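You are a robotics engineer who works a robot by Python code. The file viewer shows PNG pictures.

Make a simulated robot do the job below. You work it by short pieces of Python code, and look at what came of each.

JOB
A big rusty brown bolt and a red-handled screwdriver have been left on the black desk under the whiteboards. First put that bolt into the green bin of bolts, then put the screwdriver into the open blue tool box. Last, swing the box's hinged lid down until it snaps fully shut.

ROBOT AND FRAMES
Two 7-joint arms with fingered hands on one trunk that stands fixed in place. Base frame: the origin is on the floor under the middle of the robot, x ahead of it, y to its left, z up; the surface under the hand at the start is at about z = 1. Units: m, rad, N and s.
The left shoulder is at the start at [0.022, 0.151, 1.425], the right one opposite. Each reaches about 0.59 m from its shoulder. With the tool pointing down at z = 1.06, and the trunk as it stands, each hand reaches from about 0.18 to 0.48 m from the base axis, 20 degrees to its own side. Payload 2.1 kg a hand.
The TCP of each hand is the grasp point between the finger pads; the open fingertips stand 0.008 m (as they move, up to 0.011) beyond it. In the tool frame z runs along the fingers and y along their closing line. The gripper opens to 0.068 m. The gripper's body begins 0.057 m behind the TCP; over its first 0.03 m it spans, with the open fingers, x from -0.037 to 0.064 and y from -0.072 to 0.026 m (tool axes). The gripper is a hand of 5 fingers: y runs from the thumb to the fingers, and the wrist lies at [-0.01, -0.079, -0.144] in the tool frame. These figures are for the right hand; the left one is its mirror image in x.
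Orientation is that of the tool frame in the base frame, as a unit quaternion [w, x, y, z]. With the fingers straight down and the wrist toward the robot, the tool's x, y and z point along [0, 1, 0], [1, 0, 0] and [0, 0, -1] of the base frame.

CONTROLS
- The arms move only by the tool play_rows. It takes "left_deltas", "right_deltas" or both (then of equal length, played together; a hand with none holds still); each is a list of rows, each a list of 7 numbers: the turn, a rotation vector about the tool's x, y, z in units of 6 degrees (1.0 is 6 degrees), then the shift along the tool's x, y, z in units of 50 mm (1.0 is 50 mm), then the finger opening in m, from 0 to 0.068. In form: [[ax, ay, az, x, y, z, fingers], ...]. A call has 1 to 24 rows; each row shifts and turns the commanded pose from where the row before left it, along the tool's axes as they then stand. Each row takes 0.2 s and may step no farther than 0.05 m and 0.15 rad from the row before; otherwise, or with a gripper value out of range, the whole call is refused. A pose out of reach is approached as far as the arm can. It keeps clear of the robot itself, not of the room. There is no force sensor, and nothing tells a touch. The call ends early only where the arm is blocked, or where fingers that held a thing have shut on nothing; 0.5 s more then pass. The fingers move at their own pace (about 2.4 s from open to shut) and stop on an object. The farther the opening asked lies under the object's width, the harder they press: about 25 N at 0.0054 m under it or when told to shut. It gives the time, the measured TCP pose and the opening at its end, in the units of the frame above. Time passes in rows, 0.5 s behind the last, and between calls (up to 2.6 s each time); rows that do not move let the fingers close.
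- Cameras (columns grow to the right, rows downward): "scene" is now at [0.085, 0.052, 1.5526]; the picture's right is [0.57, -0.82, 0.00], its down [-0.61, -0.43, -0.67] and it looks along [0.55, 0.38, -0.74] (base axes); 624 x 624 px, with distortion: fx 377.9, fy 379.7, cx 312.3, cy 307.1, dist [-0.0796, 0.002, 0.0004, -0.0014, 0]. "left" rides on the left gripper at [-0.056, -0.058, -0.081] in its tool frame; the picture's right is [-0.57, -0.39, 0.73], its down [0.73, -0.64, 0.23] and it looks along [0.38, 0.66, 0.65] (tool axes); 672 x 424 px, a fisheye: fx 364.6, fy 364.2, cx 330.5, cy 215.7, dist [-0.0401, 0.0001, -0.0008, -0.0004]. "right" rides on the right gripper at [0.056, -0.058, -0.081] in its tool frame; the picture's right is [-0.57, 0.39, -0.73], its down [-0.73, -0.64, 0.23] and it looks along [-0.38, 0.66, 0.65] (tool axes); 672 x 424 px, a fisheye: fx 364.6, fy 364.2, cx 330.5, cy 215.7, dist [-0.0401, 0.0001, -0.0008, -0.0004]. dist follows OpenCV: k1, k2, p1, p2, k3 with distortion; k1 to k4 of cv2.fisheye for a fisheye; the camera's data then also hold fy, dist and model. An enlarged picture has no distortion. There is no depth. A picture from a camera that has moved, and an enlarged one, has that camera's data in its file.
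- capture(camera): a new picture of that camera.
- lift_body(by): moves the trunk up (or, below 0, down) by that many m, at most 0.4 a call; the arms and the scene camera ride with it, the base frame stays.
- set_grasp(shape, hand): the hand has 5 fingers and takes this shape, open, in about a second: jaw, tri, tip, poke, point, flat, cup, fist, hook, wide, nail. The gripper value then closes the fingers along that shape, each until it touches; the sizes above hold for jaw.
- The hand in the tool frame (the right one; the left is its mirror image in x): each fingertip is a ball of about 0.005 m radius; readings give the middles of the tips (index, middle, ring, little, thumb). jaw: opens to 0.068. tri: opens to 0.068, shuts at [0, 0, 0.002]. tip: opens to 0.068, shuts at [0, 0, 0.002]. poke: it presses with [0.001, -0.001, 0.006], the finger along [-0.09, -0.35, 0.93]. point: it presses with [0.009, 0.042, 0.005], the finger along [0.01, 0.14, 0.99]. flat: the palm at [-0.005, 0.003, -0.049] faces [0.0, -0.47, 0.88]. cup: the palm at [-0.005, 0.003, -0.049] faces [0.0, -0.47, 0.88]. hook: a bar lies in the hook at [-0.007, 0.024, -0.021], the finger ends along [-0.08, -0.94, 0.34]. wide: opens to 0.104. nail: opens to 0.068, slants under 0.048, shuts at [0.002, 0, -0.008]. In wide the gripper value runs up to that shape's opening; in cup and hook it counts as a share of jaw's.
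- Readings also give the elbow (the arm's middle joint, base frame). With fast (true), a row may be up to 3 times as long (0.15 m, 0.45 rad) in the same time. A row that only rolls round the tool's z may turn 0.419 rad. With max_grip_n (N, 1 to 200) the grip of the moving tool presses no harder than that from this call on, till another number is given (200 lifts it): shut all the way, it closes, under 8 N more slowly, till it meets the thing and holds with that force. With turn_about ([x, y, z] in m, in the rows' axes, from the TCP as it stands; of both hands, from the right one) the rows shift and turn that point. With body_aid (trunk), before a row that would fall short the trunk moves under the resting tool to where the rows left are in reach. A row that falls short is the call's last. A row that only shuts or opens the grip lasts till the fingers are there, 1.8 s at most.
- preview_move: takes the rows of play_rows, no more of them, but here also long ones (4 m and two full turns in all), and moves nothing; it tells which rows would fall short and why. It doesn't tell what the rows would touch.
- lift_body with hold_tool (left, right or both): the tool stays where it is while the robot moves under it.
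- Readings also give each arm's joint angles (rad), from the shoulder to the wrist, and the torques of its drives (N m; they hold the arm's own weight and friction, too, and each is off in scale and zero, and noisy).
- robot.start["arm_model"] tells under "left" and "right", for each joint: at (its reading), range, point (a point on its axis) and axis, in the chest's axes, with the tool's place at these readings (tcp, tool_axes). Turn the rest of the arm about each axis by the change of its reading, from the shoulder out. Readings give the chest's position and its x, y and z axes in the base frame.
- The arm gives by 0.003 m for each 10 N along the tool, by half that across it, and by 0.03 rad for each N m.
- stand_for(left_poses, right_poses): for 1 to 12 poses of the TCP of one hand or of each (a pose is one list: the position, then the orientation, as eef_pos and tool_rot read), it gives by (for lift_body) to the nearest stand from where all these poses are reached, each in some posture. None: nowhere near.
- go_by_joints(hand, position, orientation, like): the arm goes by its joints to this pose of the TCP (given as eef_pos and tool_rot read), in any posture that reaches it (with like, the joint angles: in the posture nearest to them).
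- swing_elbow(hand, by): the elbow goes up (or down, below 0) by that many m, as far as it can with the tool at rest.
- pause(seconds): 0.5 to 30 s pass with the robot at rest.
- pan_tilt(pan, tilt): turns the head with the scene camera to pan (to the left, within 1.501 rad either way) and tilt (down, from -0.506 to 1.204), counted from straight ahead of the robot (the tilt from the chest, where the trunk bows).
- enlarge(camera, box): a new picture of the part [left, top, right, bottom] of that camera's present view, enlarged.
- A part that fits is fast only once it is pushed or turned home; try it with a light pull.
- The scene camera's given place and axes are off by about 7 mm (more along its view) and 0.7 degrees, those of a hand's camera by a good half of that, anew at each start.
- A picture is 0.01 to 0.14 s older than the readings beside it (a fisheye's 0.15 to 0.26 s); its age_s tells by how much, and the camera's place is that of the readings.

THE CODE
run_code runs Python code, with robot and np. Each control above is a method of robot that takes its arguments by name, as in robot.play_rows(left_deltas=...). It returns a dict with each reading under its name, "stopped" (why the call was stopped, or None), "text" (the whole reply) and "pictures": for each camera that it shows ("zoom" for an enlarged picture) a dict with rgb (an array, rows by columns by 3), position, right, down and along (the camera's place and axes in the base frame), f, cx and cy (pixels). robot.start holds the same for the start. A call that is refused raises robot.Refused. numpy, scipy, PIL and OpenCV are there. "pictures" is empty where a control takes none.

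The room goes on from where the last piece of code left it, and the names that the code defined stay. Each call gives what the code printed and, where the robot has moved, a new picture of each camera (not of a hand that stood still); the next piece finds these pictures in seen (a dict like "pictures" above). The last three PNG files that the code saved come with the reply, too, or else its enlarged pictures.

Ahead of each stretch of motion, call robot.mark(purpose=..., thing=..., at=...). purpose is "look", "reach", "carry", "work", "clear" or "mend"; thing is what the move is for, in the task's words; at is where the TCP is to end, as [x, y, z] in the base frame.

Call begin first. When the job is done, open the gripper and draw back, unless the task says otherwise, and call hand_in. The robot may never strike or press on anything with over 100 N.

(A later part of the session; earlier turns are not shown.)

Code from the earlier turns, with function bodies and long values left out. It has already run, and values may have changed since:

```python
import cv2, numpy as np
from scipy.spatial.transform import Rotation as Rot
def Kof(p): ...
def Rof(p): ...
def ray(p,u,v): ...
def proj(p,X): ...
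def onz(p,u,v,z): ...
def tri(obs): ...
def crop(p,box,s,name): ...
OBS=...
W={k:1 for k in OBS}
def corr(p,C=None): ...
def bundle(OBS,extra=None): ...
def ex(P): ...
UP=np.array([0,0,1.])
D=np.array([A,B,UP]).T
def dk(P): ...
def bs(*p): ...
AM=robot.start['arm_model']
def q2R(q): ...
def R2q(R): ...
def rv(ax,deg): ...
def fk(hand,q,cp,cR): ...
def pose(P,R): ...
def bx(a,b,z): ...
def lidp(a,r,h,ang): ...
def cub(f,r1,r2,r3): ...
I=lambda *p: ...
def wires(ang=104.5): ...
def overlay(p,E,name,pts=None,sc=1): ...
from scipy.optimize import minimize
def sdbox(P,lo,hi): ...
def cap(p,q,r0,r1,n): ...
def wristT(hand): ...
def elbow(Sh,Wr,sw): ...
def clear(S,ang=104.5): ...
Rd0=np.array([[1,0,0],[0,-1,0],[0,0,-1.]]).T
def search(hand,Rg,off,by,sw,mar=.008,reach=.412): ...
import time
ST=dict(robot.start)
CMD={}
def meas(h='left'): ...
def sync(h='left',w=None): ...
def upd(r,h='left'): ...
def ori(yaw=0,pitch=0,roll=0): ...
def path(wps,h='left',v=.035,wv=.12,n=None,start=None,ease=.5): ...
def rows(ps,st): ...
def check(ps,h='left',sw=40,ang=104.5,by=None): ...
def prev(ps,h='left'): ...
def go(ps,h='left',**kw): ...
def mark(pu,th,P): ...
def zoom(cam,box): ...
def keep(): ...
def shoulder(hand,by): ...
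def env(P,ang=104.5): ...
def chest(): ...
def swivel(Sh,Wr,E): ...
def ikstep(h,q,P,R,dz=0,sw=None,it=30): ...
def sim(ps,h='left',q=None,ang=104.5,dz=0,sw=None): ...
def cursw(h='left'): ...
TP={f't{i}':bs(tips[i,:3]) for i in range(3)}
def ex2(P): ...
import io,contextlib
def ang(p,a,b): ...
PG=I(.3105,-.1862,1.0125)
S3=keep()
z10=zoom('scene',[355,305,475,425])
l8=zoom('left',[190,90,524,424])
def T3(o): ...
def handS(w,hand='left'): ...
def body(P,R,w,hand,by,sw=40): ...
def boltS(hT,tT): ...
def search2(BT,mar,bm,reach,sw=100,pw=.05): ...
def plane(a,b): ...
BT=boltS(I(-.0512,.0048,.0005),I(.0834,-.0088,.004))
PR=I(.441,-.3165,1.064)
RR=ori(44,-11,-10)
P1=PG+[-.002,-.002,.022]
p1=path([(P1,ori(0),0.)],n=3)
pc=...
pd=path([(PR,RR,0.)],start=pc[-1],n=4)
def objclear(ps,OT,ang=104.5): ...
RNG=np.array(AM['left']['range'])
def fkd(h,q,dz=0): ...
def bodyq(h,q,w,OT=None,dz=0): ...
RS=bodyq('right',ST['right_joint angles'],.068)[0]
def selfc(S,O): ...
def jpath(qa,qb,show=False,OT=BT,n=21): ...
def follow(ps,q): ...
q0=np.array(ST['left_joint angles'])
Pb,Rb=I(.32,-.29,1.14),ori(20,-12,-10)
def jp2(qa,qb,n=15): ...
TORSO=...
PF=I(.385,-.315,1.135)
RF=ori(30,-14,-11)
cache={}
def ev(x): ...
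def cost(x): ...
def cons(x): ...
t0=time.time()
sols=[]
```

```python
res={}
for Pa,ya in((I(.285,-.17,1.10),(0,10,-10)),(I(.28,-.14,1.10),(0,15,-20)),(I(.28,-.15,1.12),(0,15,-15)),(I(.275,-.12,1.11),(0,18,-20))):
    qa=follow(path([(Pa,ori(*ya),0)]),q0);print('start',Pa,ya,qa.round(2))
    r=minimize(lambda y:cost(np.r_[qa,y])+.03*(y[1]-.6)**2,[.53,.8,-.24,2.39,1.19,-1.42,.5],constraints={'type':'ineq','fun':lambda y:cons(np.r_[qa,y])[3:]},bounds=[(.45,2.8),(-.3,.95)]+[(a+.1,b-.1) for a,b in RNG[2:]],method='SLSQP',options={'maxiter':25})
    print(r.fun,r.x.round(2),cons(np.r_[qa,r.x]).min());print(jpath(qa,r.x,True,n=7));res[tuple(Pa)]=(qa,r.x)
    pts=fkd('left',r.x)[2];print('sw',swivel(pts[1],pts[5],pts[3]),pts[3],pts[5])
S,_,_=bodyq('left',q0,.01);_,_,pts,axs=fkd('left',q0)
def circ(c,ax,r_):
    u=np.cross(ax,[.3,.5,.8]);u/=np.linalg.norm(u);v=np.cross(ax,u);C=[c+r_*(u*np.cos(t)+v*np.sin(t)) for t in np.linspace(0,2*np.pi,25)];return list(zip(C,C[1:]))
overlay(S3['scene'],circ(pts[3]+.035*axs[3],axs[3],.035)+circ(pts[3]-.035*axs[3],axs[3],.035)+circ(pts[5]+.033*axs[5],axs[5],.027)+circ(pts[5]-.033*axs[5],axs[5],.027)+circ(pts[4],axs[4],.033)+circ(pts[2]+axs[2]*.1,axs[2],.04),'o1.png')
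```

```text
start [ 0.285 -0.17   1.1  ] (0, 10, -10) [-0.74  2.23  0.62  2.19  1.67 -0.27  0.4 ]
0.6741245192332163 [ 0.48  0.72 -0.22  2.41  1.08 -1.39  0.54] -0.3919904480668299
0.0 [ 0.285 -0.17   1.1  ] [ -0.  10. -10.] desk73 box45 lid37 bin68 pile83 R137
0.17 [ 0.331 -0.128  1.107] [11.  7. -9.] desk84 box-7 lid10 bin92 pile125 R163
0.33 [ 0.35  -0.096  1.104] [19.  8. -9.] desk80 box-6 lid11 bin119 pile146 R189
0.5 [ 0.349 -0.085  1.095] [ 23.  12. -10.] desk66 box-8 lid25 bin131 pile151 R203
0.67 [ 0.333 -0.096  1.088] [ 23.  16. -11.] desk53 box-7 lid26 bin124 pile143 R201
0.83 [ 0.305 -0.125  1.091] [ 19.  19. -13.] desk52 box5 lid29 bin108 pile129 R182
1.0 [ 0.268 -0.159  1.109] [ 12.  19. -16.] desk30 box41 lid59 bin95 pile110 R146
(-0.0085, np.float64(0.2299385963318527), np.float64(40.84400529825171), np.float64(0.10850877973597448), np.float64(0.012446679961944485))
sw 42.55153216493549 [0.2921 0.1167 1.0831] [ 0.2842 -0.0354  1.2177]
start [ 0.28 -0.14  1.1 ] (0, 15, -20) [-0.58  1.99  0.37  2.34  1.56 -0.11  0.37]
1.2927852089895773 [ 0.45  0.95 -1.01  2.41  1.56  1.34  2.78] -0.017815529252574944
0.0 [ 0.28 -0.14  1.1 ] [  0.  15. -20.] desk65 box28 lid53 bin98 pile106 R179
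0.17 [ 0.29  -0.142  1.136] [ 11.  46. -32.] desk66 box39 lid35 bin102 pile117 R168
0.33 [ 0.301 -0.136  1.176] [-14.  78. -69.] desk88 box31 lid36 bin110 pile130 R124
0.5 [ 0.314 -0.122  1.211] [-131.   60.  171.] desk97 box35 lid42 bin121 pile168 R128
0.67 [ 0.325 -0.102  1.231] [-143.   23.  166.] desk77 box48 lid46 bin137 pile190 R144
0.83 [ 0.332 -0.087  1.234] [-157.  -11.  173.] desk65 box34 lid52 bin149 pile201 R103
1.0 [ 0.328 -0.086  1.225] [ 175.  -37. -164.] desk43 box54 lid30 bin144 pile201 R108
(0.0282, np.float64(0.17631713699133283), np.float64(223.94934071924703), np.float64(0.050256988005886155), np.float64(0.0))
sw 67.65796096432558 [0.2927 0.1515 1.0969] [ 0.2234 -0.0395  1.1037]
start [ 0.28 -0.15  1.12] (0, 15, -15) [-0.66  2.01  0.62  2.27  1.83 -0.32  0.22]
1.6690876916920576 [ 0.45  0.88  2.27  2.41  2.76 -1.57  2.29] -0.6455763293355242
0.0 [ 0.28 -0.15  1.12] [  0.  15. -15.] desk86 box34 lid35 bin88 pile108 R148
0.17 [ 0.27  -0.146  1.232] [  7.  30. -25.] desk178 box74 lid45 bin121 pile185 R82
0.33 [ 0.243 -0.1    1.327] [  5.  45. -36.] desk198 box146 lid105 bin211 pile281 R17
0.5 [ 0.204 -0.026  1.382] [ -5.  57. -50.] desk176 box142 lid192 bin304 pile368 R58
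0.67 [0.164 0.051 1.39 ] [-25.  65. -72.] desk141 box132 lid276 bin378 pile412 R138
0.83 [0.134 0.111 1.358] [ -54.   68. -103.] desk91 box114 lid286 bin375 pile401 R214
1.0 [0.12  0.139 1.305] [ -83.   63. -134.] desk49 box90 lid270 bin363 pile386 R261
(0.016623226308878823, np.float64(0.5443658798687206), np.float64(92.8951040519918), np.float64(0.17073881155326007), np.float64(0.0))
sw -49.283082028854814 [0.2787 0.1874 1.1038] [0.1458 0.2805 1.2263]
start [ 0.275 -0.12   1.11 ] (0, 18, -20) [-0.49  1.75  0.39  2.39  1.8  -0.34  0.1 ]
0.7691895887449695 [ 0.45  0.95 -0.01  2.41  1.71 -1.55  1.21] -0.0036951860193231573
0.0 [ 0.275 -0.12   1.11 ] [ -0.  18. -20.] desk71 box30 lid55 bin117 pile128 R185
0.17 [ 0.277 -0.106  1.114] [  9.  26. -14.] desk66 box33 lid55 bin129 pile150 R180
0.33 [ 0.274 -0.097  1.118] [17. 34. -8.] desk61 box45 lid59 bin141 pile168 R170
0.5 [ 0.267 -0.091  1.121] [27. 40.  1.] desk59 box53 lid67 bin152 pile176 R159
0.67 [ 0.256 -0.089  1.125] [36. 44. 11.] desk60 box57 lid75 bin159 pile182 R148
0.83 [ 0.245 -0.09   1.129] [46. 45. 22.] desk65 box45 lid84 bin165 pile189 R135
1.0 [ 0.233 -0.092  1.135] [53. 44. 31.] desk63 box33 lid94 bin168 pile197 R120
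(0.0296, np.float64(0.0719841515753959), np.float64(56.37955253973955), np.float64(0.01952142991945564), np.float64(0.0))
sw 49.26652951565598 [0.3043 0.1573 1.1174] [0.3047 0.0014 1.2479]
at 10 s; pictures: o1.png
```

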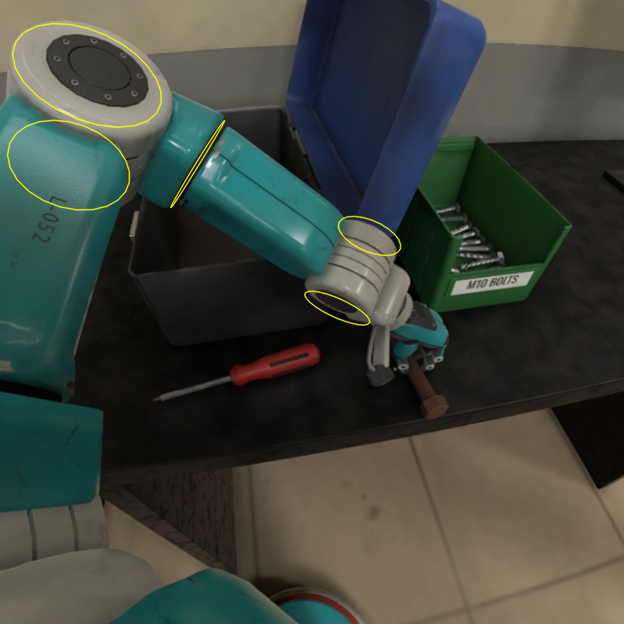

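```python
def nullv(q):
    p,T,pts,axs=fk('left',q,*chest());J=np.vstack([np.cross(axs,p-pts).T,axs.T*.2]);n=np.linalg.svd(J)[2][-1];return n*np.sign(n[0]+1e-9)
def bodyq(h,q,w,OT=None,dz=0):
    P,R,pts,axs=fkd(h,q,dz);S=handS(w,h)
    if OT is not None:S=np.vstack([S,OT])
    S=np.c_[S[:,:3]@R.T+P,S[:,3]];Wr=P+R@wristT(h)
    return np.vstack([S,cap(Wr,pts[4],.034,.036,6),cap(pts[3]-.018*axs[3],pts[3]+.018*axs[3],.044,.044,2),cap(pts[3],pts[2],.04,.042,4)]),P,R
def cost2(x):
    cs,Ps,Rs=ev(x);Q=np.vstack([PG+[0,0,.05],Ps,[.31,-.29,1.14],PF]);RR_=[ori(0)]+Rs+[RF]
    return np.linalg.norm(np.diff(Q,axis=0),axis=1).sum()+.12*sum(Rot.from_matrix(a.T@b).magnitude() for a,b in zip(RR_,RR_[1:]))
rng=np.random.default_rng(1);t0=time.time()
starts=[];ends=[]
for i in range(150):
    Pa=I(rng.uniform(.25,.30),rng.uniform(-.2,-.1),rng.uniform(1.1,1.22));ya=(rng.uniform(-10,20),rng.uniform(-5,20),rng.uniform(-25,0))
    qa=follow(path([(Pa,ori(*ya),0)],v=.045),q0)
    if qa[3]<2.42 and qa[1]<2.5:starts.append((Pa,ya,qa))
for i in range(300):
    Pb=I(rng.uniform(.25,.32),rng.uniform(-.3,-.12),rng.uniform(1.12,1.22));yb=(rng.uniform(5,35),rng.uniform(-14,15),rng.uniform(-25,0));sw=rng.uniform(30,100)
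    qb,_,E,e=ikstep('left',[1.2,.5,-.9,2.,.8,-1.3,.6],Pb,ori(*yb),sw=sw,it=20)
    if e<.001 and qb[3]<2.42 and qb[1]<1.0 and qb[5]>-1.9:ends.append((Pb,yb,sw,qb))
print(len(starts),len(ends),time.time()-t0)
out=[]
while time.time()-t0<45:
    a_=starts[rng.integers(len(starts))];b_=ends[rng.integers(len(ends))];x=np.r_[a_[2],b_[3]]
    S,P_,R_=bodyq('left',(x[:7]+x[7:])/2,.01,BT)
    if min(clear(S).values())<.03: continue
    cs,Ps,Rs=ev(x)
    if cs.min()>.028: out.append((cost2(x),cs.min(),a_,b_))
out.sort(key=lambda o:o[0]);print(len(out))
for c,m,a_,b_ in out[:12]: print(round(c,3),round(m,3),a_[0].round(3),np.round(a_[1]),a_[2].round(2),'|',b_[0].round(3),np.round(b_[1]),round(b_[2]),b_[3].round(2))
```

```text
103 193 8.302889585494995
9
0.693 0.029 [ 0.279 -0.116  1.187] [  1.   6. -16.] [-0.24  1.83  0.62  2.38  1.88 -0.69  0.26] | [ 0.262 -0.163  1.213] [20.  1. -7.] 93 [ 2.14  0.93 -1.5   2.26  1.52 -1.28  1.  ]
0.693 0.029 [ 0.279 -0.116  1.187] [  1.   6. -16.] [-0.24  1.83  0.62  2.38  1.88 -0.69  0.26] | [ 0.262 -0.163  1.213] [20.  1. -7.] 93 [ 2.14  0.93 -1.5   2.26  1.52 -1.28  1.  ]
0.752 0.03 [ 0.291 -0.107  1.215] [ 2. 14. -9.] [-0.32  1.89  0.78  2.15  2.22 -0.91  0.09] | [ 0.262 -0.163  1.213] [20.  1. -7.] 93 [ 2.14  0.93 -1.5   2.26  1.52 -1.28  1.  ]
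0.752 0.03 [ 0.291 -0.107  1.215] [ 2. 14. -9.] [-0.32  1.89  0.78  2.15  2.22 -0.91  0.09] | [ 0.262 -0.163  1.213] [20.  1. -7.] 93 [ 2.14  0.93 -1.5   2.26  1.52 -1.28  1.  ]
0.774 0.03 [ 0.272 -0.111  1.2  ] [18.  6. -7.] [-0.24  1.98  0.79  2.42  1.76 -0.9   0.79] | [ 0.262 -0.163  1.213] [20.  1. -7.] 93 [ 2.14  0.93 -1.5   2.26  1.52 -1.28  1.  ]
0.774 0.03 [ 0.272 -0.111  1.2  ] [18.  6. -7.] [-0.24  1.98  0.79  2.42  1.76 -0.9   0.79] | [ 0.262 -0.163  1.213] [20.  1. -7.] 93 [ 2.14  0.93 -1.5   2.26  1.52 -1.28  1.  ]
0.844 0.03 [ 0.25  -0.149  1.187] [13. 13. -3.] [-0.43  2.2   0.84  2.29  1.9  -0.7   0.72] | [ 0.262 -0.163  1.213] [20.  1. -7.] 93 [ 2.14  0.93 -1.5   2.26  1.52 -1.28  1.  ]
0.844 0.03 [ 0.25  -0.149  1.187] [13. 13. -3.] [-0.43  2.2   0.84  2.29  1.9  -0.7   0.72] | [ 0.262 -0.163  1.213] [20.  1. -7.] 93 [ 2.14  0.93 -1.5   2.26  1.52 -1.28  1.  ]
0.847 0.03 [ 0.266 -0.106  1.216] [20. -4. -4.] [-0.2   2.11  0.89  2.42  1.78 -1.04  0.84] | [ 0.262 -0.163  1.213] [20.  1. -7.] 93 [ 2.14  0.93 -1.5   2.26  1.52 -1.28  1.  ]
at 10 s; pictures: none, as the robot has not moved
```

```python
c,m,a_,b_=out[0]
sc=np.array([.02]*3+[8]*3+[.02]*3+[8]*3+[10.])
y0=np.r_[a_[0],a_[1],b_[0],b_[1],b_[2]]
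from functools import lru_cache
@lru_cache(2000)
def QA(t): return follow(path([(np.array(t[:3]),ori(*t[3:]),0)],n=7),q0)
@lru_cache(2000)
def QB(t): return ikstep('left',b_[3],np.array(t[:3]),ori(*t[3:6]),sw=t[6],it=16)[0]
def toq(z): y=y0+z*sc;return np.r_[QA(tuple(y[:6])),QB(tuple(y[6:]))]
def cz(z):
    x=toq(z);cs=ev(x)[0].reshape(-1,3);return np.r_[(cs-[.035,.04,.025]).ravel()*50,(2.42-x[3])*5,(2.42-x[10])*5,(1.1-x[8])*5]
t0=time.time()
r=minimize(lambda z:cost2(toq(z))*10,np.zeros(13),constraints={'type':'ineq','fun':cz},bounds=[(-3,3)]*13,method='SLSQP',options={'maxiter':25,'eps':1e-3})
y=y0+r.x*sc;x=toq(r.x);print(r.fun/10,y.round(3),x.round(2),time.time()-t0);print(jpath(x[:7],x[7:],True,n=13))
```

```text
0.5645021591941709 [  0.319  -0.085   1.17    2.368  -6.882 -15.862   0.312  -0.118   1.192  14.827  -9.401 -12.574  62.558] [-0.03  1.51  0.47  2.42  1.63 -0.98  0.1   1.23  1.1  -0.58  2.42  1.3  -1.53  0.56] 13.244149208068848
0.0 [ 0.319 -0.085  1.17 ] [  2.  -7. -16.] desk151 box39 lid45 bin151 pile201 R155
0.08 [ 0.322 -0.083  1.17 ] [  4.  -6. -16.] desk151 box38 lid48 bin152 pile201 R157
0.17 [ 0.323 -0.082  1.17 ] [  6.  -5. -16.] desk147 box36 lid49 bin153 pile201 R157
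0.25 [ 0.324 -0.083  1.169] [  8.  -4. -15.] desk141 box35 lid48 bin152 pile200 R156
0.33 [ 0.324 -0.085  1.17 ] [  9.  -4. -15.] desk136 box35 lid47 bin150 pile199 R154
0.42 [ 0.324 -0.087  1.17 ] [ 10.  -3. -15.] desk131 box35 lid45 bin148 pile198 R151
0.5 [ 0.323 -0.091  1.172] [ 11.  -3. -15.] desk129 box36 lid44 bin146 pile197 R146
0.58 [ 0.322 -0.095  1.173] [ 11.  -3. -14.] desk127 box38 lid42 bin143 pile196 R141
0.67 [ 0.32  -0.1    1.176] [ 12.  -4. -14.] desk127 box41 lid41 bin141 pile195 R134
0.75 [ 0.318 -0.104  1.179] [ 13.  -5. -13.] desk129 box45 lid39 bin139 pile195 R126
0.83 [ 0.316 -0.109  1.183] [ 13.  -6. -13.] desk132 box46 lid37 bin137 pile195 R118
0.92 [ 0.314 -0.114  1.187] [ 14.  -7. -13.] desk138 box41 lid36 bin136 pile197 R108
1.0 [ 0.312 -0.118  1.192] [ 15.  -9. -13.] desk144 box39 lid35 bin136 pile199 R98
(0.035, np.float64(0.050768375725392396), np.float64(17.350272743179158), np.float64(0.016447757568605424), np.float64(0.0009341448058670654))
at 10 s; pictures: none, as the robot has not moved
```

```python
def simq(ps,q,OT=None,show=True,ang=104.5,dz=0,h='left'):
    mn={}
    for i,(p,r,w) in enumerate(ps):
        q,s_,E,e=ikstep(h,q,p,r,dz=dz,it=10);S=bodyq(h,q,max(w,.01),OT,dz)[0];c=clear(S,ang if np.isscalar(ang) else ang[i]);c['R']=selfc(S,RS+[0,0,dz,0])
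        for k in c: mn[k]=min(mn.get(k,9),c[k])
        if show: print(p.round(3),'q',q.round(2),'sw',round(s_),'E',E.round(3),' '.join(f'{k}{v*1000:.0f}' for k,v in c.items()),'ERR' if e>.002 else '')
    return q,{k:round(v*1000) for k,v in mn.items()}
tail=[(I(.305,-.235,1.175),ori(20,-12,-11),0.),(I(.345,-.305,1.15),ori(24,-14,-11),0.),(I(.40,-.322,1.125),ori(30,-14,-11),0.),(I(.438,-.319,1.11),ori(38,-14,-11),0.),(PR,RR,0.)]
for nm,w1,w2 in(('a',(I(.31,-.085,1.15),ori(2,-3,-18),0.),(I(.312,-.11,1.2),ori(12,-9,-13),0.)),
                ('b',(I(.31,-.07,1.16),ori(2,-3,-18),0.),(I(.312,-.10,1.21),ori(12,-9,-13),0.)),
                ('c',(I(.31,-.055,1.17),ori(2,-3,-18),0.),(I(.312,-.09,1.22),ori(12,-9,-13),0.)),
                ('d',(I(.315,-.09,1.19),ori(0,-3,-22),0.),(I(.312,-.12,1.22),ori(12,-9,-13),0.))):
    p1=path([(PG+[-.003,0,.03],ori(0),0.),(I(.295,-.15,1.095),ori(0,0,-7),0.),w1]);p2=path([w2]+tail,start=p1[-1],n=24-len(p1))
    print(nm,len(p1),len(p2),simq(p1,q0,BT,False),simq(p1+p2,q0,BT,False));prev(p1+p2)
```

```text
a 7 17 (array([-0.133 ,  1.3817,  0.5041,  2.4605,  1.5715, -0.9659,  0.0914]), {'desk': 13, 'box': 0, 'lid': 7, 'bin': 43, 'pile': 48, 'R': 134}) (array([-1.3185,  3.074 ,  0.7349,  0.8027,  1.502 , -0.6435,  0.9353]), {'desk': 13, 'box': 0, 'lid': -2, 'bin': 4, 'pile': 10, 'R': 24})
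left hand would fall short: row 16, 17, 18, 19, 20, 21, 22, 24 (row 16: joint 1, 2 at its end (1 is at the shoulder); short by 0.011 m and 0.017 rad; another posture of the arm reaches the last pose; with body_aid the robot looks for a place from which the rows are in reach)
left fingertips at the last pose, as now bent (base frame): [[0.544, 0.083, 1.062], [0.542, 0.097, 1.065], [0.541, 0.104, 1.069], [0.538, 0.113, 1.078], [0.525, 0.086, 1.06]]
b 7 17 (array([-0.1116,  1.2741,  0.6147,  2.4652,  1.6396, -1.1231,  0.0421]), {'desk': 14, 'box': 0, 'lid': 12, 'bin': 43, 'pile': 48, 'R': 134}) (array([-1.3199,  3.0725,  0.7398,  0.8027,  1.4974, -0.6456,  0.935 ]), {'desk': 14, 'box': 0, 'lid': -2, 'bin': 6, 'pile': 10, 'R': 22})
left hand would fall short: row 16, 17, 18, 19, 20, 21, 22, 24 (row 16: joint 1, 2 at its end (1 is at the shoulder); short by 0.006 m and 0.0 rad; another posture of the arm reaches the last pose; with body_aid the robot looks for a place from which the rows are in reach)
left fingertips at the last pose, as now bent (base frame): [[0.544, 0.083, 1.062], [0.542, 0.097, 1.066], [0.541, 0.104, 1.069], [0.538, 0.113, 1.078], [0.525, 0.086, 1.06]]
c 8 16 (array([-0.0917,  1.203 ,  0.7179,  2.4607,  1.7093, -1.2501,  0.0093]), {'desk': 13, 'box': 2, 'lid': 9, 'bin': 43, 'pile': 48, 'R': 135}) (array([-1.3219,  3.0703,  0.7475,  0.8027,  1.4903, -0.6489,  0.9346]), {'desk': 13, 'box': 2, 'lid': -2, 'bin': 6, 'pile': 10, 'R': 23})
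left hand would fall short: row 17, 18, 19, 20, 21, 22, 24 (row 17: joint 1, 2 at its end (1 is at the shoulder); short by 0.018 m and 0.017 rad; another posture of the arm reaches the last pose; with body_aid the robot looks for a place from which the rows are in reach)
left fingertips at the last pose, as now bent (base frame): [[0.544, 0.083, 1.062], [0.542, 0.097, 1.066], [0.541, 0.104, 1.069], [0.538, 0.113, 1.078], [0.525, 0.086, 1.06]]
d 8 16 (array([-0.0696,  1.4772,  0.5611,  2.3686,  1.7683, -0.9178,  0.0127]), {'desk': 12, 'box': 3, 'lid': 3, 'bin': 43, 'pile': 47, 'R': 134}) (array([-1.3106,  3.083 ,  0.7047,  0.8027,  1.5303, -0.6305,  0.9365]), {'desk': 12, 'box': 3, 'lid': -2, 'bin': 6, 'pile': 10, 'R': 21})
left hand would fall short: row 17, 18, 19, 20, 21, 22, 24 (row 17: joint 1, 2 at its end (1 is at the shoulder); short by 0.022 m and 0.017 rad; another posture of the arm reaches the last pose; with body_aid the robot looks for a place from which the rows are in reach)
left fingertips at the last pose, as now bent (base frame): [[0.544, 0.083, 1.062], [0.542, 0.097, 1.066], [0.541, 0.104, 1.069], [0.538, 0.112, 1.078], [0.525, 0.086, 1.06]]
at 10 s; pictures: scene
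```

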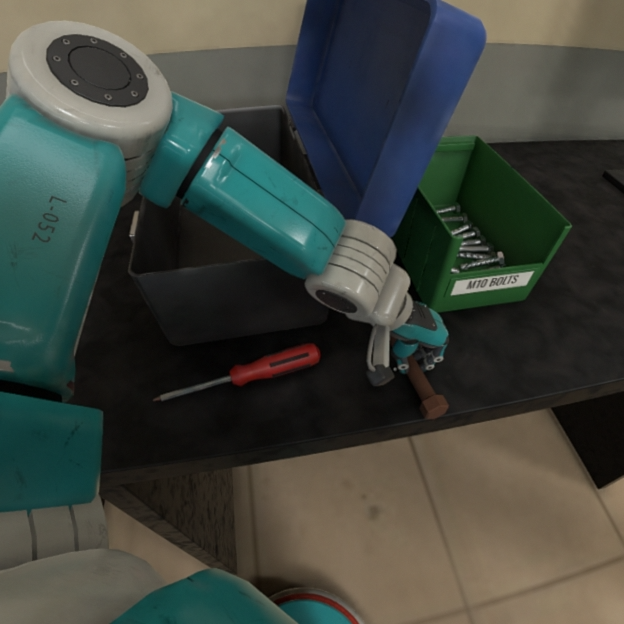

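```python
mark('carry','big rusty brown bolt',PR)
r=go(path([(PG+[-.005,.002,.028],ori(-1,1,0),0.)],n=3));print(ST['left_fingertips'])
```

```text
stopped None t 11.4 P [ 0.304  -0.1848  1.0396] ypr [-0.8  1.  -0.2] w 0.0067 elbow [0.3304 0.0635 1.3038] 
 q [-0.958, 2.449, 0.642, 2.019, 1.328, -0.319, 0.646] tau [6.21, 0.59, 2.55, -0.17, -0.1, 0.18, 0.07] chest [0.0145, 0.0012, 1.2244]
 err [-0.0015 -0.0006 -0.0009]
[[-0.0045, 0.0071, 0.0024], [0.0014, 0.009, 0.0033], [0.0171, 0.0072, 0.0002], [0.0275, 0.0037, -0.0074], [0.0024, -0.0074, 0.0013]]
at 11 s; pictures: scene, left
```

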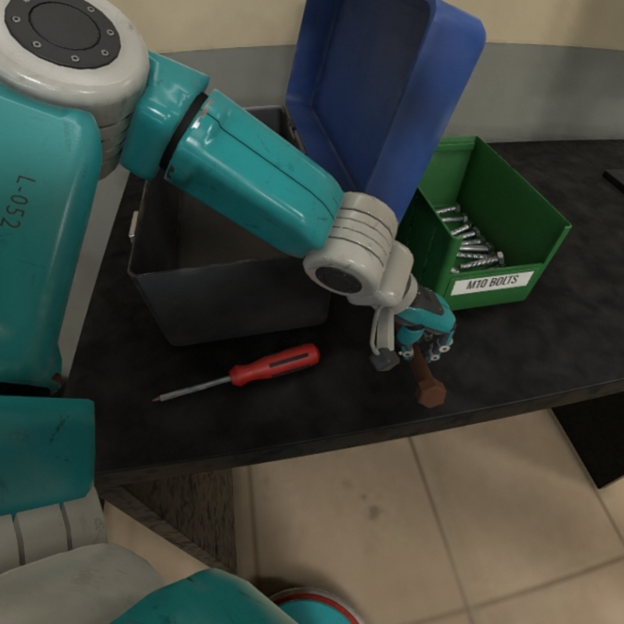

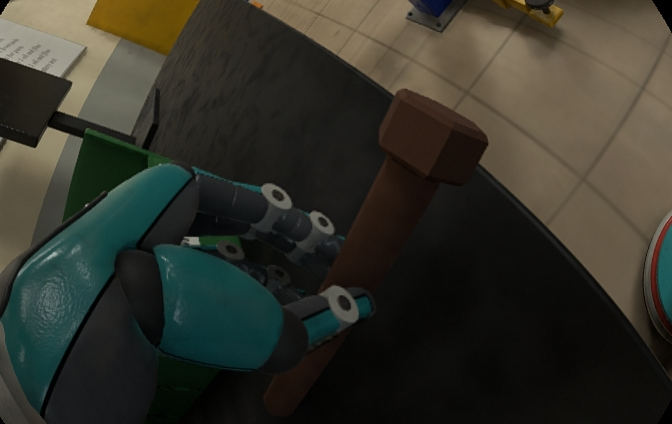

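```python
z11=zoom('scene',[360,295,480,415]); l9=zoom('left',[190,85,529,424]); r6=zoom('right',[40,170,190,320])
```

```text
at 11 s; pictures: 055_zoom.png, 056_zoom.png, 057_zoom.png
```

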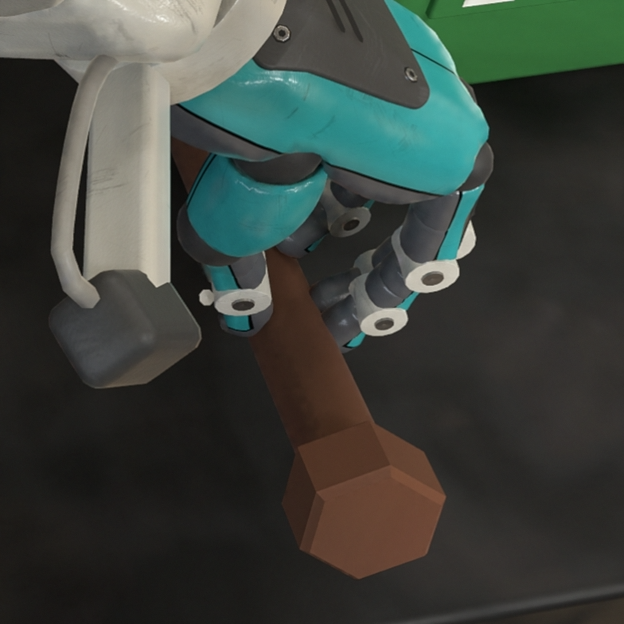

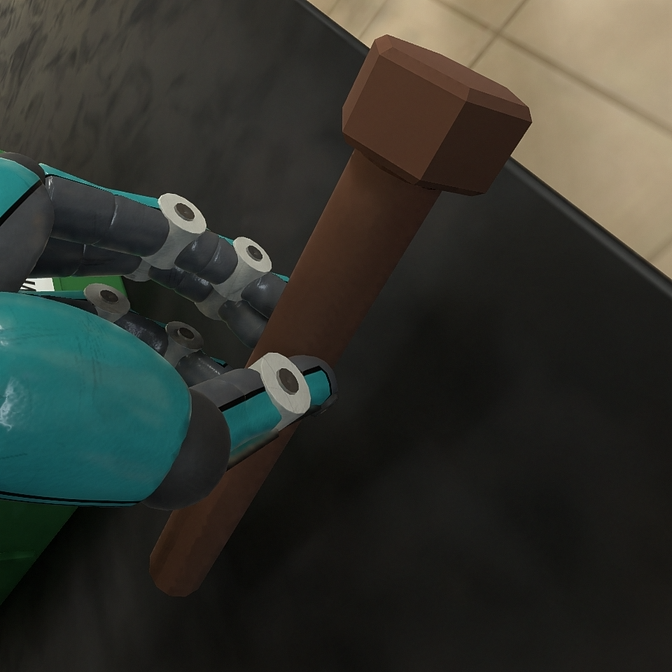

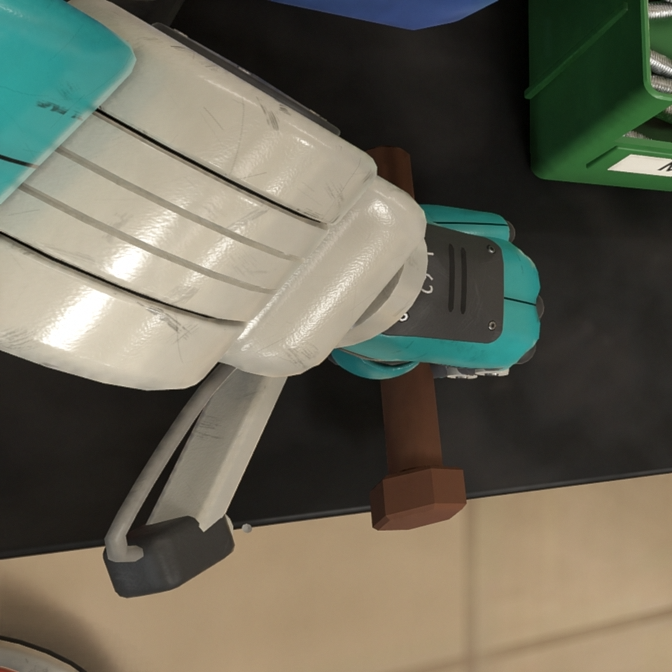

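```python
P,R=meas()
h2,e1=T3([(z11,364,499),(l9,436,116),(r6,418,498)]);t2,e2=T3([(l9,175,572),(r6,386,155)])
print(h2,t2,e1,e2,np.linalg.norm(h2-t2));hT=R.T@(h2-P);tT=R.T@(t2-P);print(hT,tT,hT+(tT-hT)*(-hT[0]/(tT-hT)[0]))
q=corr(l9);o=R.T@(dk(q['position'])-P)
n1=plane((355,150),(249,360));n2=plane((440,191),(199,587))
for rad in(.0075,.0076):
    for x_ in(0,.07): print(np.linalg.solve(np.array([n1,n2,[1,0,0]]),[n1@o-rad,n2@o+rad,x_]))
```

```text
[ 0.2532 -0.1789  1.0545] [ 0.3828 -0.1788  1.0184] [0.0032, 0.0012, 0.0034] [0.0005, 0.0005] 0.13452407856651966
[-0.0511 -0.0051 -0.0141] [ 0.0791 -0.0072  0.0199] [ 0.     -0.0059 -0.0008]
[ 0.     -0.0013  0.0026]
[ 0.07   -0.0057  0.018 ]
[ 0.     -0.0004  0.0035]
[ 0.07   -0.0049  0.0189]
at 11 s; pictures: none, as the robot has not moved
```

```python
r=robot.capture(camera='left');print(r['text'][:700])
a1=r['pictures']['left']['rgb'].astype(float);a0=seen['left']['rgb'].astype(float)
def boltmask(a):
    a=cv2.GaussianBlur(a,(0,0),1.2);m=(a[...,0]>a[...,1]*1.3)&(a[...,0]>25)&(a[...,0]<150)&(a[...,0]<a[...,1]*2.2)&(a[...,2]>a[...,1]*.5)
    n,l,st,c=cv2.connectedComponentsWithStats(m.astype(np.uint8));i=np.argsort(-st[1:,4])[:2]+1;return [(c[j].round(1),st[j,4]) for j in i]
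print(boltmask(a0),boltmask(a1))
BT=boltS(I(-.051,.001,-.010),I(.080,-.0065,.020))
q0=np.array(ST['left_joint angles'])
p1=path([(I(.283,-.16,1.10),ori(0,4,-5),0.),(I(.283,-.125,1.155),ori(2,2,-10),0.),(I(.312,-.088,1.185),ori(3,-6,-15),0.)],v=.025)
qa,mn=simq(p1,q0,BT);prev(p1)
```

```text
taken
[(array([398.2, 177.3]), np.int32(10149)), (array([289.3, 380.4]), np.int32(1080))] [(array([398.6, 177.7]), np.int32(10325)), (array([290.6, 379.7]), np.int32(1190))]
[ 0.301 -0.182  1.049] q [-0.92  2.43  0.63  2.05  1.38 -0.31  0.61] sw 128 E [0.33  0.066 1.307] desk19 box48 lid37 bin51 pile51 R150 
[ 0.293 -0.177  1.063] q [-0.86  2.39  0.63  2.11  1.41 -0.33  0.61] sw 126 E [0.328 0.078 1.313] desk32 box52 lid46 bin57 pile58 R142 
[ 0.286 -0.168  1.083] q [-0.76  2.32  0.62  2.19  1.45 -0.35  0.6 ] sw 124 E [0.324 0.097 1.32 ] desk51 box47 lid57 bin67 pile72 R129 
[ 0.283 -0.159  1.103] q [-0.66  2.25  0.61  2.25  1.53 -0.39  0.54] sw 121 E [0.32  0.118 1.324] desk70 box40 lid43 bin77 pile90 R120 
[ 0.283 -0.147  1.124] q [-0.55  2.16  0.6   2.31  1.6  -0.45  0.48] sw 117 E [0.315 0.141 1.323] desk91 box31 lid30 bin88 pile111 R114 
[ 0.283 -0.134  1.144] q [-0.42  2.06  0.59  2.36  1.66 -0.54  0.44] sw 111 E [0.309 0.165 1.317] desk112 box23 lid22 bin102 pile134 R113 
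[ 0.284 -0.121  1.16 ] q [-0.3   1.94  0.57  2.41  1.7  -0.64  0.38] sw 104 E [0.304 0.187 1.304] desk130 box22 lid20 bin115 pile155 R118 
[ 0.294 -0.106  1.173] q [-0.18  1.8   0.56  2.42  1.71 -0.77  0.29] sw 94 E [0.3   0.206 1.281] desk147 box25 lid22 bin131 pile177 R128 
[ 0.305 -0.095  1.181] q [-0.11  1.69  0.55  2.42  1.71 -0.88  0.22] sw 86 E [0.299 0.216 1.259] desk159 box33 lid31 bin144 pile192 R135 
[ 0.312 -0.088  1.185] q [-0.07  1.61  0.56  2.41  1.7  -0.95  0.17] sw 81 E [0.298 0.22  1.244] desk165 box39 lid39 bin152 pile202 R139 
every row is in reach
left fingertips at the last pose, as now bent (base frame): [[0.284, 0.148, 1.185], [0.289, 0.152, 1.185], [0.298, 0.166, 1.189], [0.3, 0.176, 1.197], [0.277, 0.164, 1.182]]
at 11 s; pictures: scene
```

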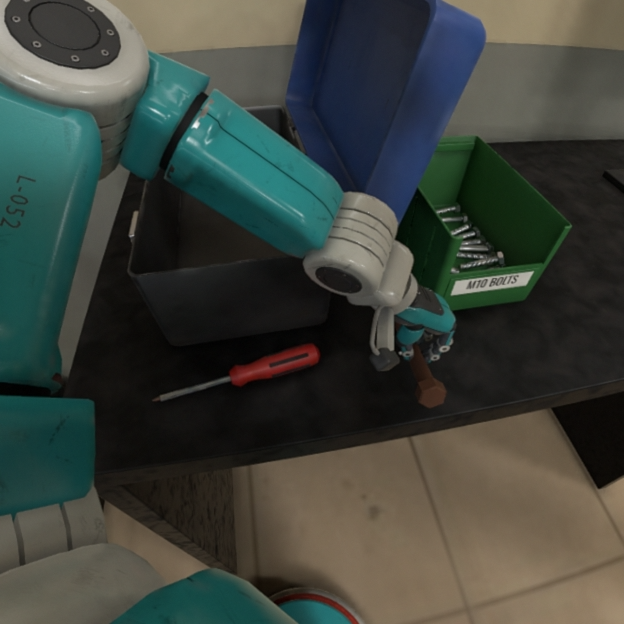

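```python
r=go(path([(I(.293,-.176,1.07),ori(-1,2,-2),0.)],n=3));print(ST['left_fingertips'])
print(boltmask(robot.capture(camera='left')['pictures']['left']['rgb'].astype(float)))
```

```text
stopped stopped in row 3 (left hand): the held thing left the tool; the commanded pose is now the measured one t 12.2 P [ 0.2944 -0.1768  1.0651] ypr [-1.2  1.7 -1.5] w 0.0 elbow [0.3298 0.0785 1.3175] 
 q [-0.845, 2.407, 0.63, 2.105, 1.421, -0.337, 0.595] tau [5.38, 1.65, 2.26, -0.48, -0.09, 0.19, 0.08] chest [0.0137, 0.0019, 1.2248]
 err [ 0.0014 -0.0008 -0.0049]
[[-0.0032, -0.0025, 0.0001], [0.0084, 0.0039, 0.0037], [0.0174, 0.0014, 0.0003], [0.0276, 0.002, -0.0085], [0.001, 0.0104, -0.0035]]
[(array([436.6, 302.6]), np.int32(10232)), (array([656.7, 274.8]), np.int32(375))]
at 12 s; pictures: scene, left
```

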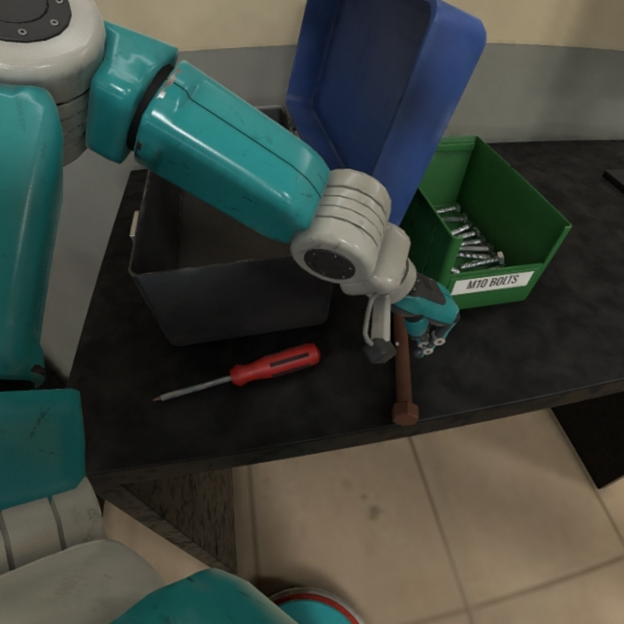

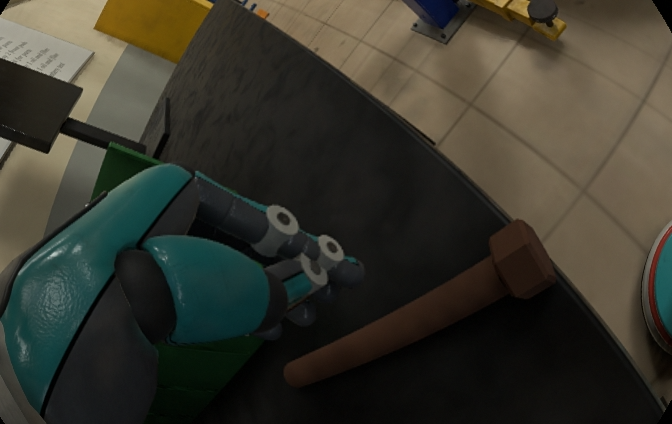

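```python
sync('left',0.0);S4=keep()
z12=zoom('scene',[340,305,470,435]); l10=zoom('left',[270,190,570,420]); r7=zoom('right',[30,170,180,320])
```

```text
at 12 s; pictures: 064_zoom.png, 065_zoom.png, 066_zoom.png
```

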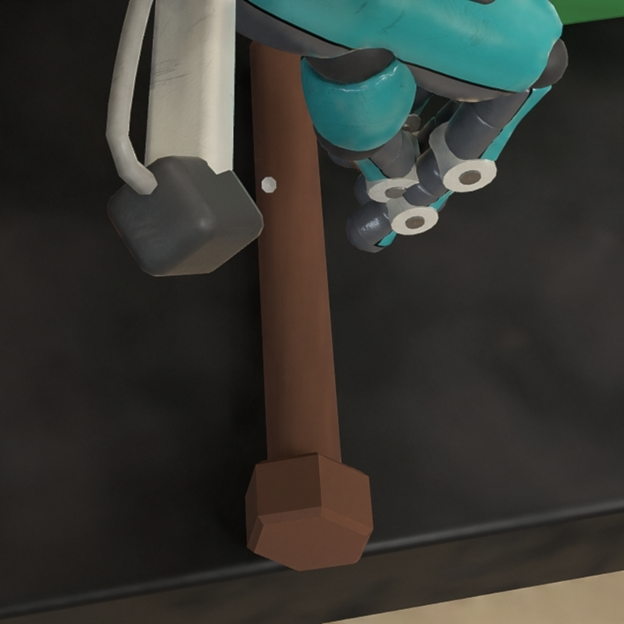

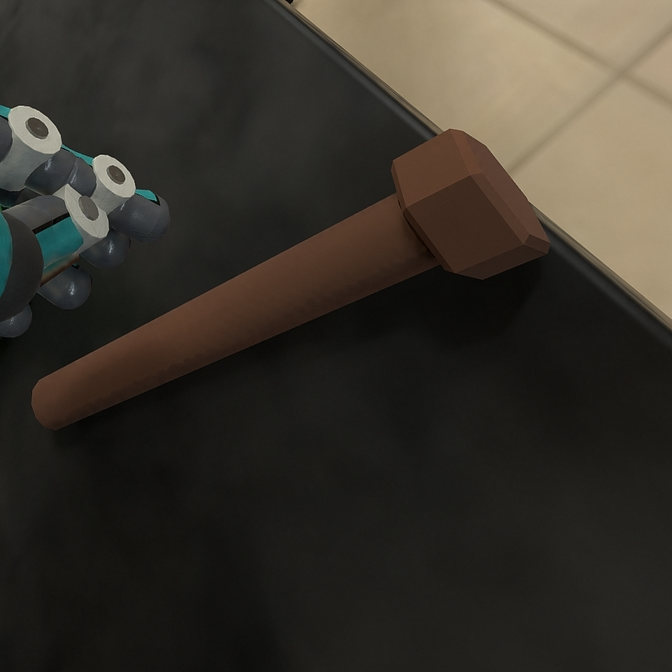

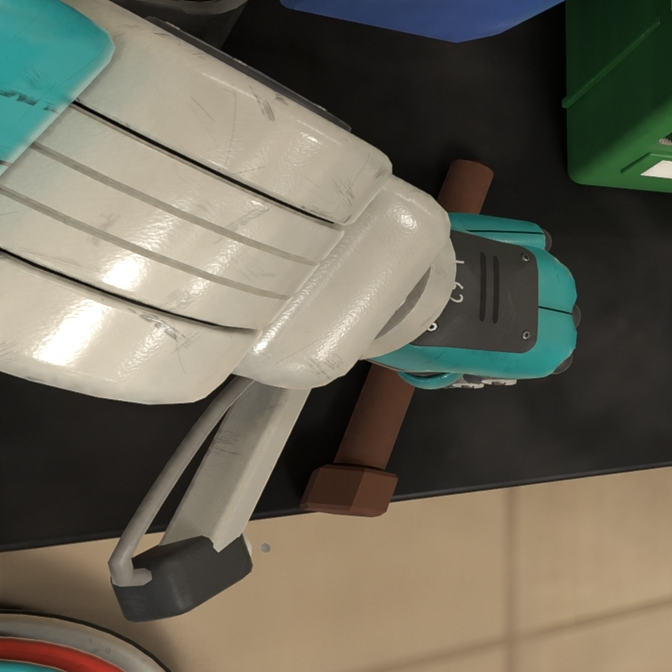

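```python
P,R=meas();tips4=np.array(ST['left_fingertips'])@R.T+P
OBS['hx0']=[(l10,470,175),(z12,321,506),(r7,355,503)]
OBS['hx1']=[(l10,412,206),(z12,318,457),(r7,365,473)]
OBS['hx2']=[(l10,525,244),(z12,257,515),(r7,313,498)]
OBS['head2']=[(l10,470,204),(z12,309,512),(r7,349,489)]
OBS['tip2']=[(l10,50,402),(r7,474,168)]
OBS['u0']=[(l10,147,216),(z12,371,228)];OBS['u2']=[(l10,69,288)]*2
OBS['disk0']=[(l10,36,127),(z12,469,177)];OBS['disk1']=[(l10,114,175),(z12,415,222)];OBS['disk2']=[(l10,88,208),(z12,395,192)]
OBS['disk3']=[(l8,183,206),(z10,427,281)];OBS['disk4']=[(l8,254,249),(z10,383,320)];OBS['disk5']=[(l8,296,385),(z10,246,318)]
TP['u0']=bs(tips4[0]);W['u0']=.5;del OBS['u2']
with contextlib.redirect_stdout(io.StringIO()) as f: CORR,PT=bundle(OBS,ex2)
print(f.getvalue().replace('np.float64','')[-900:]);print(CORR)
for k in ['bolt tip','bolt head','head2','tip2','hx0','hx1','hx2','sd tip','sd neck','sd end','strip0','strip1','label TL','label TR','bin FRt','bin FLt','bin FLb','desk NL','box NL']: print(k,dk(PT[k]))
q=corr(l10);o=dk(q['position']);R=np.eye(3)
n1=plane((398,192),(42,378));n2=plane((439,264),(58,429))
for rad in(.0072,.0075,.0078,.008):print(rad,np.linalg.solve(np.array([n1,n2,[1,0,0]]),[n1@o-rad,n2@o+rad,.31]))
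```

```text
)]
mon BL [ 1.0107 -0.0486  1.0021] [(1.9), (2.7), (2.5)]
mon FL [ 0.8972 -0.1609  1.002 ] [(1.6), (2.3), (2.1)]
strip0 [0.2542 0.2098 1.0275] [(0.4), (0.6), (0.7), (0.8)]
strip1 [0.2889 0.1847 1.0275] [(0.4), (1.1), (0.4), (1.9)]
t0 [0.3579 0.067  1.1137] [(3.3), (1.7)]
t1 [0.3661 0.0745 1.1139] [(1.4), (1.7)]
t2 [0.3739 0.0822 1.117 ] [(0.6), (1.3)]
hx0 [0.2868 0.0665 1.0308] [(0.4), (0.6), (0.8)]
hx1 [0.2959 0.072  1.0315] [(0.5), (1.0), (1.4)]
hx2 [0.2809 0.0768 1.0235] [(0.5), (0.5), (1.4)]
head2 [0.2907 0.0692 1.0179] [(0.2), (1.5), (2.6)]
tip2 [0.4086 0.1323 1.0153] [(0.7), (2.9)]
u0 [0.3288 0.0807 1.0649] [(3.3), (5.7)]
disk0 [0.3337 0.0696 1.0883] [(0.1), (0.3)]
disk1 [0.3282 0.0749 1.0747] [(0.2), (0.7)]
disk2 [0.3312 0.081  1.0768] [(0.1), (0.4)]
disk3 [0.3556 0.0658 1.0372] [(0.3), (1.3)]
disk4 [0.3535 0.0705 1.0211] [(0.3), (1.3)]
disk5 [0.3353 0.0947 1.0243] [(0.4), (2.9)]

{'scene': array([-0.0037,  0.0018, -0.0017,  0.0037, -0.0098, -0.0084]), 'left': array([ 0.0017, -0.0026,  0.0004,  0.0025,  0.0022,  0.0028]), 'right': array([ 0.0036, -0.0064,  0.    , -0.0005, -0.001 ,  0.0033])}
bolt tip [ 0.3913 -0.1863  1.0136]
bolt head [ 0.2568 -0.184   1.017 ]
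head2 [ 0.2545 -0.1567  1.0179]
tip2 [ 0.3825 -0.1954  1.0153]
hx0 [ 0.2498 -0.1558  1.0308]
hx1 [ 0.2601 -0.1583  1.0315]
hx2 [ 0.2529 -0.1444  1.0235]
sd tip [0.3126 0.0921 1.0163]
sd neck [0.3264 0.0108 1.017 ]
sd end [ 0.3426 -0.0859  1.0153]
strip0 [ 0.328  -0.0314  1.0275]
strip1 [ 0.3349 -0.0737  1.0275]
label TL [ 0.3812 -0.255   1.0621]
label TR [ 0.3813 -0.3594  1.0619]
bin FRt [ 0.3837 -0.3792  1.1256]
bin FLt [ 0.3834 -0.2363  1.1248]
bin FLb [ 0.386  -0.2401  1.002 ]
desk NL [0.2508 0.1976 1.0017]
box NL [0.3835 0.0858 1.1272]
0.0072 [ 0.31   -0.1713  1.024 ]
0.0075 [ 0.31   -0.1728  1.0191]
0.0078 [ 0.31   -0.1743  1.0143]
0.008 [ 0.31   -0.1754  1.011 ]
at 12 s; pictures: none, as the robot has not moved
```

```python
def bodyq(h,q,w,OT=None,dz=0):
    P,R,pts,axs=fkd(h,q,dz);S=handS(w,h);S[:4,3]=[.027,.028,.031,.029]
    if OT is not None:S=np.vstack([S,OT])
    S=np.c_[S[:,:3]@R.T+P,S[:,3]];Wr=P+R@wristT(h);u=axs[4];v=np.cross(axs[5],u)
    ring=np.array([np.r_[Wr+sg*.024*axs[5]+.017*(u*np.cos(t)+v*np.sin(t)),.012] for sg in(1,-1) for t in np.arange(8)*np.pi/4])
    return np.vstack([S,ring,cap(Wr+(pts[4]-Wr)*.35,pts[4],.033,.036,5),cap(pts[3]-.018*axs[3],pts[3]+.018*axs[3],.044,.044,2),cap(pts[3],pts[2],.04,.042,4)]),P,R
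PG=I(.3075,-.174,1.009);RG=ori(-17,-6,0)
for sw in(70,80,90,100,110,120):
    qg,_,E,e=ikstep('left',[1.9,.7,-2.1,2.,1.1,-.5,.7],PG,RG,sw=sw,it=60);S=bodyq('left',qg,.035)[0];print(sw,qg.round(2),E,clear(S))
q0=np.array(ST['left_joint angles']);BT0=BT;BT=None
def jp2(qa,qb,n=13):
    cs=[];Ps=[];Rs=[]
    for t in np.linspace(0,1,n):
        S,P,R=bodyq('left',qa+(qb-qa)*t,.035,None);e=np.min(list(env(S[:,:3]).values()),0)-S[:,3]
        cs+= [e.min(),selfc(S,RS[::2]),selfc(S[:-6],TORSO)];Ps.append(P);Rs.append(R)
    return np.array(cs),np.array(Ps),Rs
def cost2(x):
    cs,Ps,Rs=ev(x);Q=np.vstack([CMD['left'][0],Ps,PG+[0,0,.04]]);RR_=[CMD['left'][1]]+Rs+[RG]
    return np.linalg.norm(np.diff(Q,axis=0),axis=1).sum()+.12*sum(Rot.from_matrix(a.T@b).magnitude() for a,b in zip(RR_,RR_[1:]))
cache.clear();QA.cache_clear();QB.cache_clear()
y0=np.array([.30,-.11,1.13,0,-3,-15,.29,-.14,1.12,-8,-3,-5,100.]);b_=(0,0,0,np.array([2.,1.,-1.8,2.3,1.4,-.9,.4]))
r=minimize(lambda z:cost2(toq(z))*10,np.zeros(13),constraints={'type':'ineq','fun':cz},bounds=[(-3,3)]*12+[(-.8,1.5)],method='SLSQP',options={'maxiter':25,'eps':1e-3})
y=y0+r.x*sc;x=toq(r.x);print(r.fun/10,y.round(3),x.round(2));print(jpath(x[:7],x[7:],True,None,n=9))
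simq(path([(PG+[0,0,.04],RG,.035),(PG,RG,.035)],start=(y[6:9],ori(*y[9:12]),.035)),x[7:]);
```

```text
70 [ 0.89  0.89 -0.98  1.98  1.18 -1.07 -0.19] [0.3257 0.106  1.1327] {'desk': 0.0001, 'box': 0.0071, 'lid': 0.0281, 'bin': 0.0539, 'pile': 0.0543}
80 [ 1.1   0.95 -1.25  1.98  1.23 -0.93 -0.13] [0.3357 0.1066 1.1589] {'desk': 0.0001, 'box': 0.0078, 'lid': 0.0282, 'bin': 0.0539, 'pile': 0.0543}
90 [ 1.34  0.97 -1.55  1.98  1.28 -0.79 -0.07] [0.3427 0.1035 1.186 ] {'desk': 0.0001, 'box': 0.0176, 'lid': 0.0282, 'bin': 0.0539, 'pile': 0.0543}
100 [ 1.58  0.95 -1.86  1.98  1.33 -0.64 -0.01] [0.3462 0.0968 1.213 ] {'desk': 0.0001, 'box': 0.0248, 'lid': 0.0281, 'bin': 0.0539, 'pile': 0.0543}
110 [ 1.8   0.89 -2.13  1.98  1.36 -0.5   0.05] [0.3464 0.0867 1.2392] {'desk': 0.0001, 'box': 0.0246, 'lid': 0.0278, 'bin': 0.0539, 'pile': 0.0543}
120 [ 1.96  0.81 -2.36  1.98  1.38 -0.35  0.13] [0.3431 0.0736 1.2637] {'desk': 0.0001, 'box': 0.0248, 'lid': 0.0274, 'bin': 0.0539, 'pile': 0.0543}
0.2736998354091151 [  0.298  -0.094   1.084  -3.952   0.692 -14.876   0.302  -0.153   1.061 -16.143  -6.311  -0.883  92.   ] [-0.07  1.57  0.    2.41  1.51 -0.59 -0.02  1.59  1.1  -1.63  2.15  1.41 -0.84 -0.01]
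0.0 [ 0.298 -0.094  1.084] [ -4.   1. -15.] desk75 box48 lid52 bin129 pile151 R203
0.12 [ 0.304 -0.097  1.081] [ -2.   2. -15.] desk71 box41 lid45 bin125 pile145 R206
0.25 [ 0.305 -0.104  1.077] [ -2.   3. -16.] desk67 box38 lid41 bin118 pile137 R207
0.38 [ 0.303 -0.114  1.073] [ -4.   4. -16.] desk64 box39 lid40 bin109 pile128 R204
0.5 [ 0.299 -0.125  1.07 ] [ -6.   4. -15.] desk60 box40 lid44 bin100 pile118 R197
0.62 [ 0.295 -0.135  1.067] [ -8.   3. -13.] desk58 box36 lid50 bin92 pile110 R188
0.75 [ 0.292 -0.145  1.064] [-11.   1. -10.] desk56 box36 lid52 bin85 pile103 R178
0.88 [ 0.294 -0.151  1.062] [-14.  -2.  -6.] desk54 box44 lid49 bin80 pile97 R168
1.0 [ 0.302 -0.153  1.061] [-16.  -6.  -1.] desk52 box49 lid46 bin73 pile90 R158
(0.036, np.float64(0.07457418974620242), np.float64(27.726646346666403), np.float64(0.010752347101425086), np.float64(0.0))
[ 0.307 -0.173  1.052] q [ 1.57  1.   -1.64  2.03  1.42 -0.83 -0.05] sw 92 E [0.346 0.106 1.216] desk43 box39 lid33 bin55 pile66 R159 
[ 0.308 -0.174  1.032] q [ 1.52  0.98 -1.67  2.01  1.37 -0.78 -0.05] sw 93 E [0.345 0.103 1.208] desk23 box32 lid30 bin54 pile58 R176 
[ 0.308 -0.174  1.009] q [ 1.46  0.97 -1.7   1.98  1.3  -0.72 -0.04] sw 95 E [0.345 0.101 1.199] desk0 box25 lid28 bin54 pile54 R196
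at 12 s; pictures: none, as the robot has not moved
```

```python
mark('mend','big rusty brown bolt',PG)
p1=path([(I(.297,-.094,1.087),ori(-4,1,-15),.038)],n=5);print(simq(p1,q0,None,False));prev(p1)
r=go(p1,max_grip_n=10);print(ST['left_fingertips'])
qa=np.array(ST['left_joint angles'])
for sw in(92,96,100):
    PH,RH=I(.301,-.153,1.064),ori(-16,-6,-1)
    qb=ikstep('left',x[7:],PH,RH,sw=sw)[0];print(sw,qb.round(2),jpath(qa,qb,sw==96,None,n=9))
```

```text
(array([-0.0998,  1.5003,  0.0739,  2.4177,  1.5109, -0.6695, -0.0259]), {'desk': 60, 'box': 50, 'lid': 49, 'bin': 67, 'pile': 89, 'R': 152})
every row is in reach
left fingertips at the last pose, as now bent (base frame): [[0.273, 0.142, 1.086], [0.285, 0.145, 1.085], [0.291, 0.154, 1.086], [0.297, 0.161, 1.095], [0.284, 0.136, 1.092]]
stopped None t 13.8 P [ 0.2999 -0.096   1.0862] ypr [ -3.8   0.9 -15. ] w 0.038 elbow [0.3017 0.2145 1.2449] 
 q [-0.218, 1.688, 0.11, 2.402, 1.545, -0.476, 0.002] tau [2.59, 4.22, 2.41, 0.31, 0.1, 0.22, 0.05] chest [0.0135, 0.003, 1.2243]
 err [ 0.0029 -0.002  -0.0008]
[[-0.0046, 0.0244, 0.0031], [0.0078, 0.0224, 0.0029], [0.0183, 0.024, -0.0007], [0.028, 0.0244, -0.0079], [0.0, -0.024, 0.0019]]
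92 [ 1.6   1.1  -1.64  2.15  1.42 -0.85 -0.  ] (0.0267, np.float64(0.08457280586042532), np.float64(32.98722416750251), np.float64(0.020833330560584555), np.float64(0.0))
0.0 [ 0.3   -0.097  1.087] [ -4.   1. -15.] desk78 box47 lid50 bin126 pile149 R201
0.12 [ 0.311 -0.095  1.084] [ -1.   2. -16.] desk74 box34 lid40 bin126 pile146 R209
0.25 [ 0.315 -0.099  1.08 ] [  1.   4. -17.] desk70 box28 lid35 bin122 pile140 R213
0.38 [ 0.312 -0.108  1.076] [ -0.   6. -17.] desk66 box29 lid32 bin113 pile131 R212
0.5 [ 0.306 -0.121  1.073] [ -3.   6. -17.] desk63 box34 lid35 bin102 pile121 R205
0.62 [ 0.298 -0.134  1.07 ] [ -6.   5. -15.] desk60 box38 lid44 bin92 pile111 R194
0.75 [ 0.292 -0.145  1.067] [-10.   3. -12.] desk58 box39 lid52 bin85 pile104 R181
0.88 [ 0.292 -0.152  1.065] [-13.  -1.  -7.] desk57 box49 lid50 bin80 pile98 R168
1.0 [ 0.301 -0.153  1.064] [-16.  -6.  -1.] desk55 box52 lid47 bin74 pile92 R156
96 [ 1.73  1.09 -1.79  2.15  1.44 -0.79  0.01] (0.0282, np.float64(0.08837252236839185), np.float64(35.702368310377786), np.float64(0.018504931966709433), np.float64(0.0))
100 [ 1.85  1.07 -1.93  2.15  1.47 -0.72  0.02] (0.0292, np.float64(0.09524962318334385), np.float64(38.875217940668094), np.float64(0.019049553659888915), np.float64(0.0))
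at 14 s; pictures: scene, left
```

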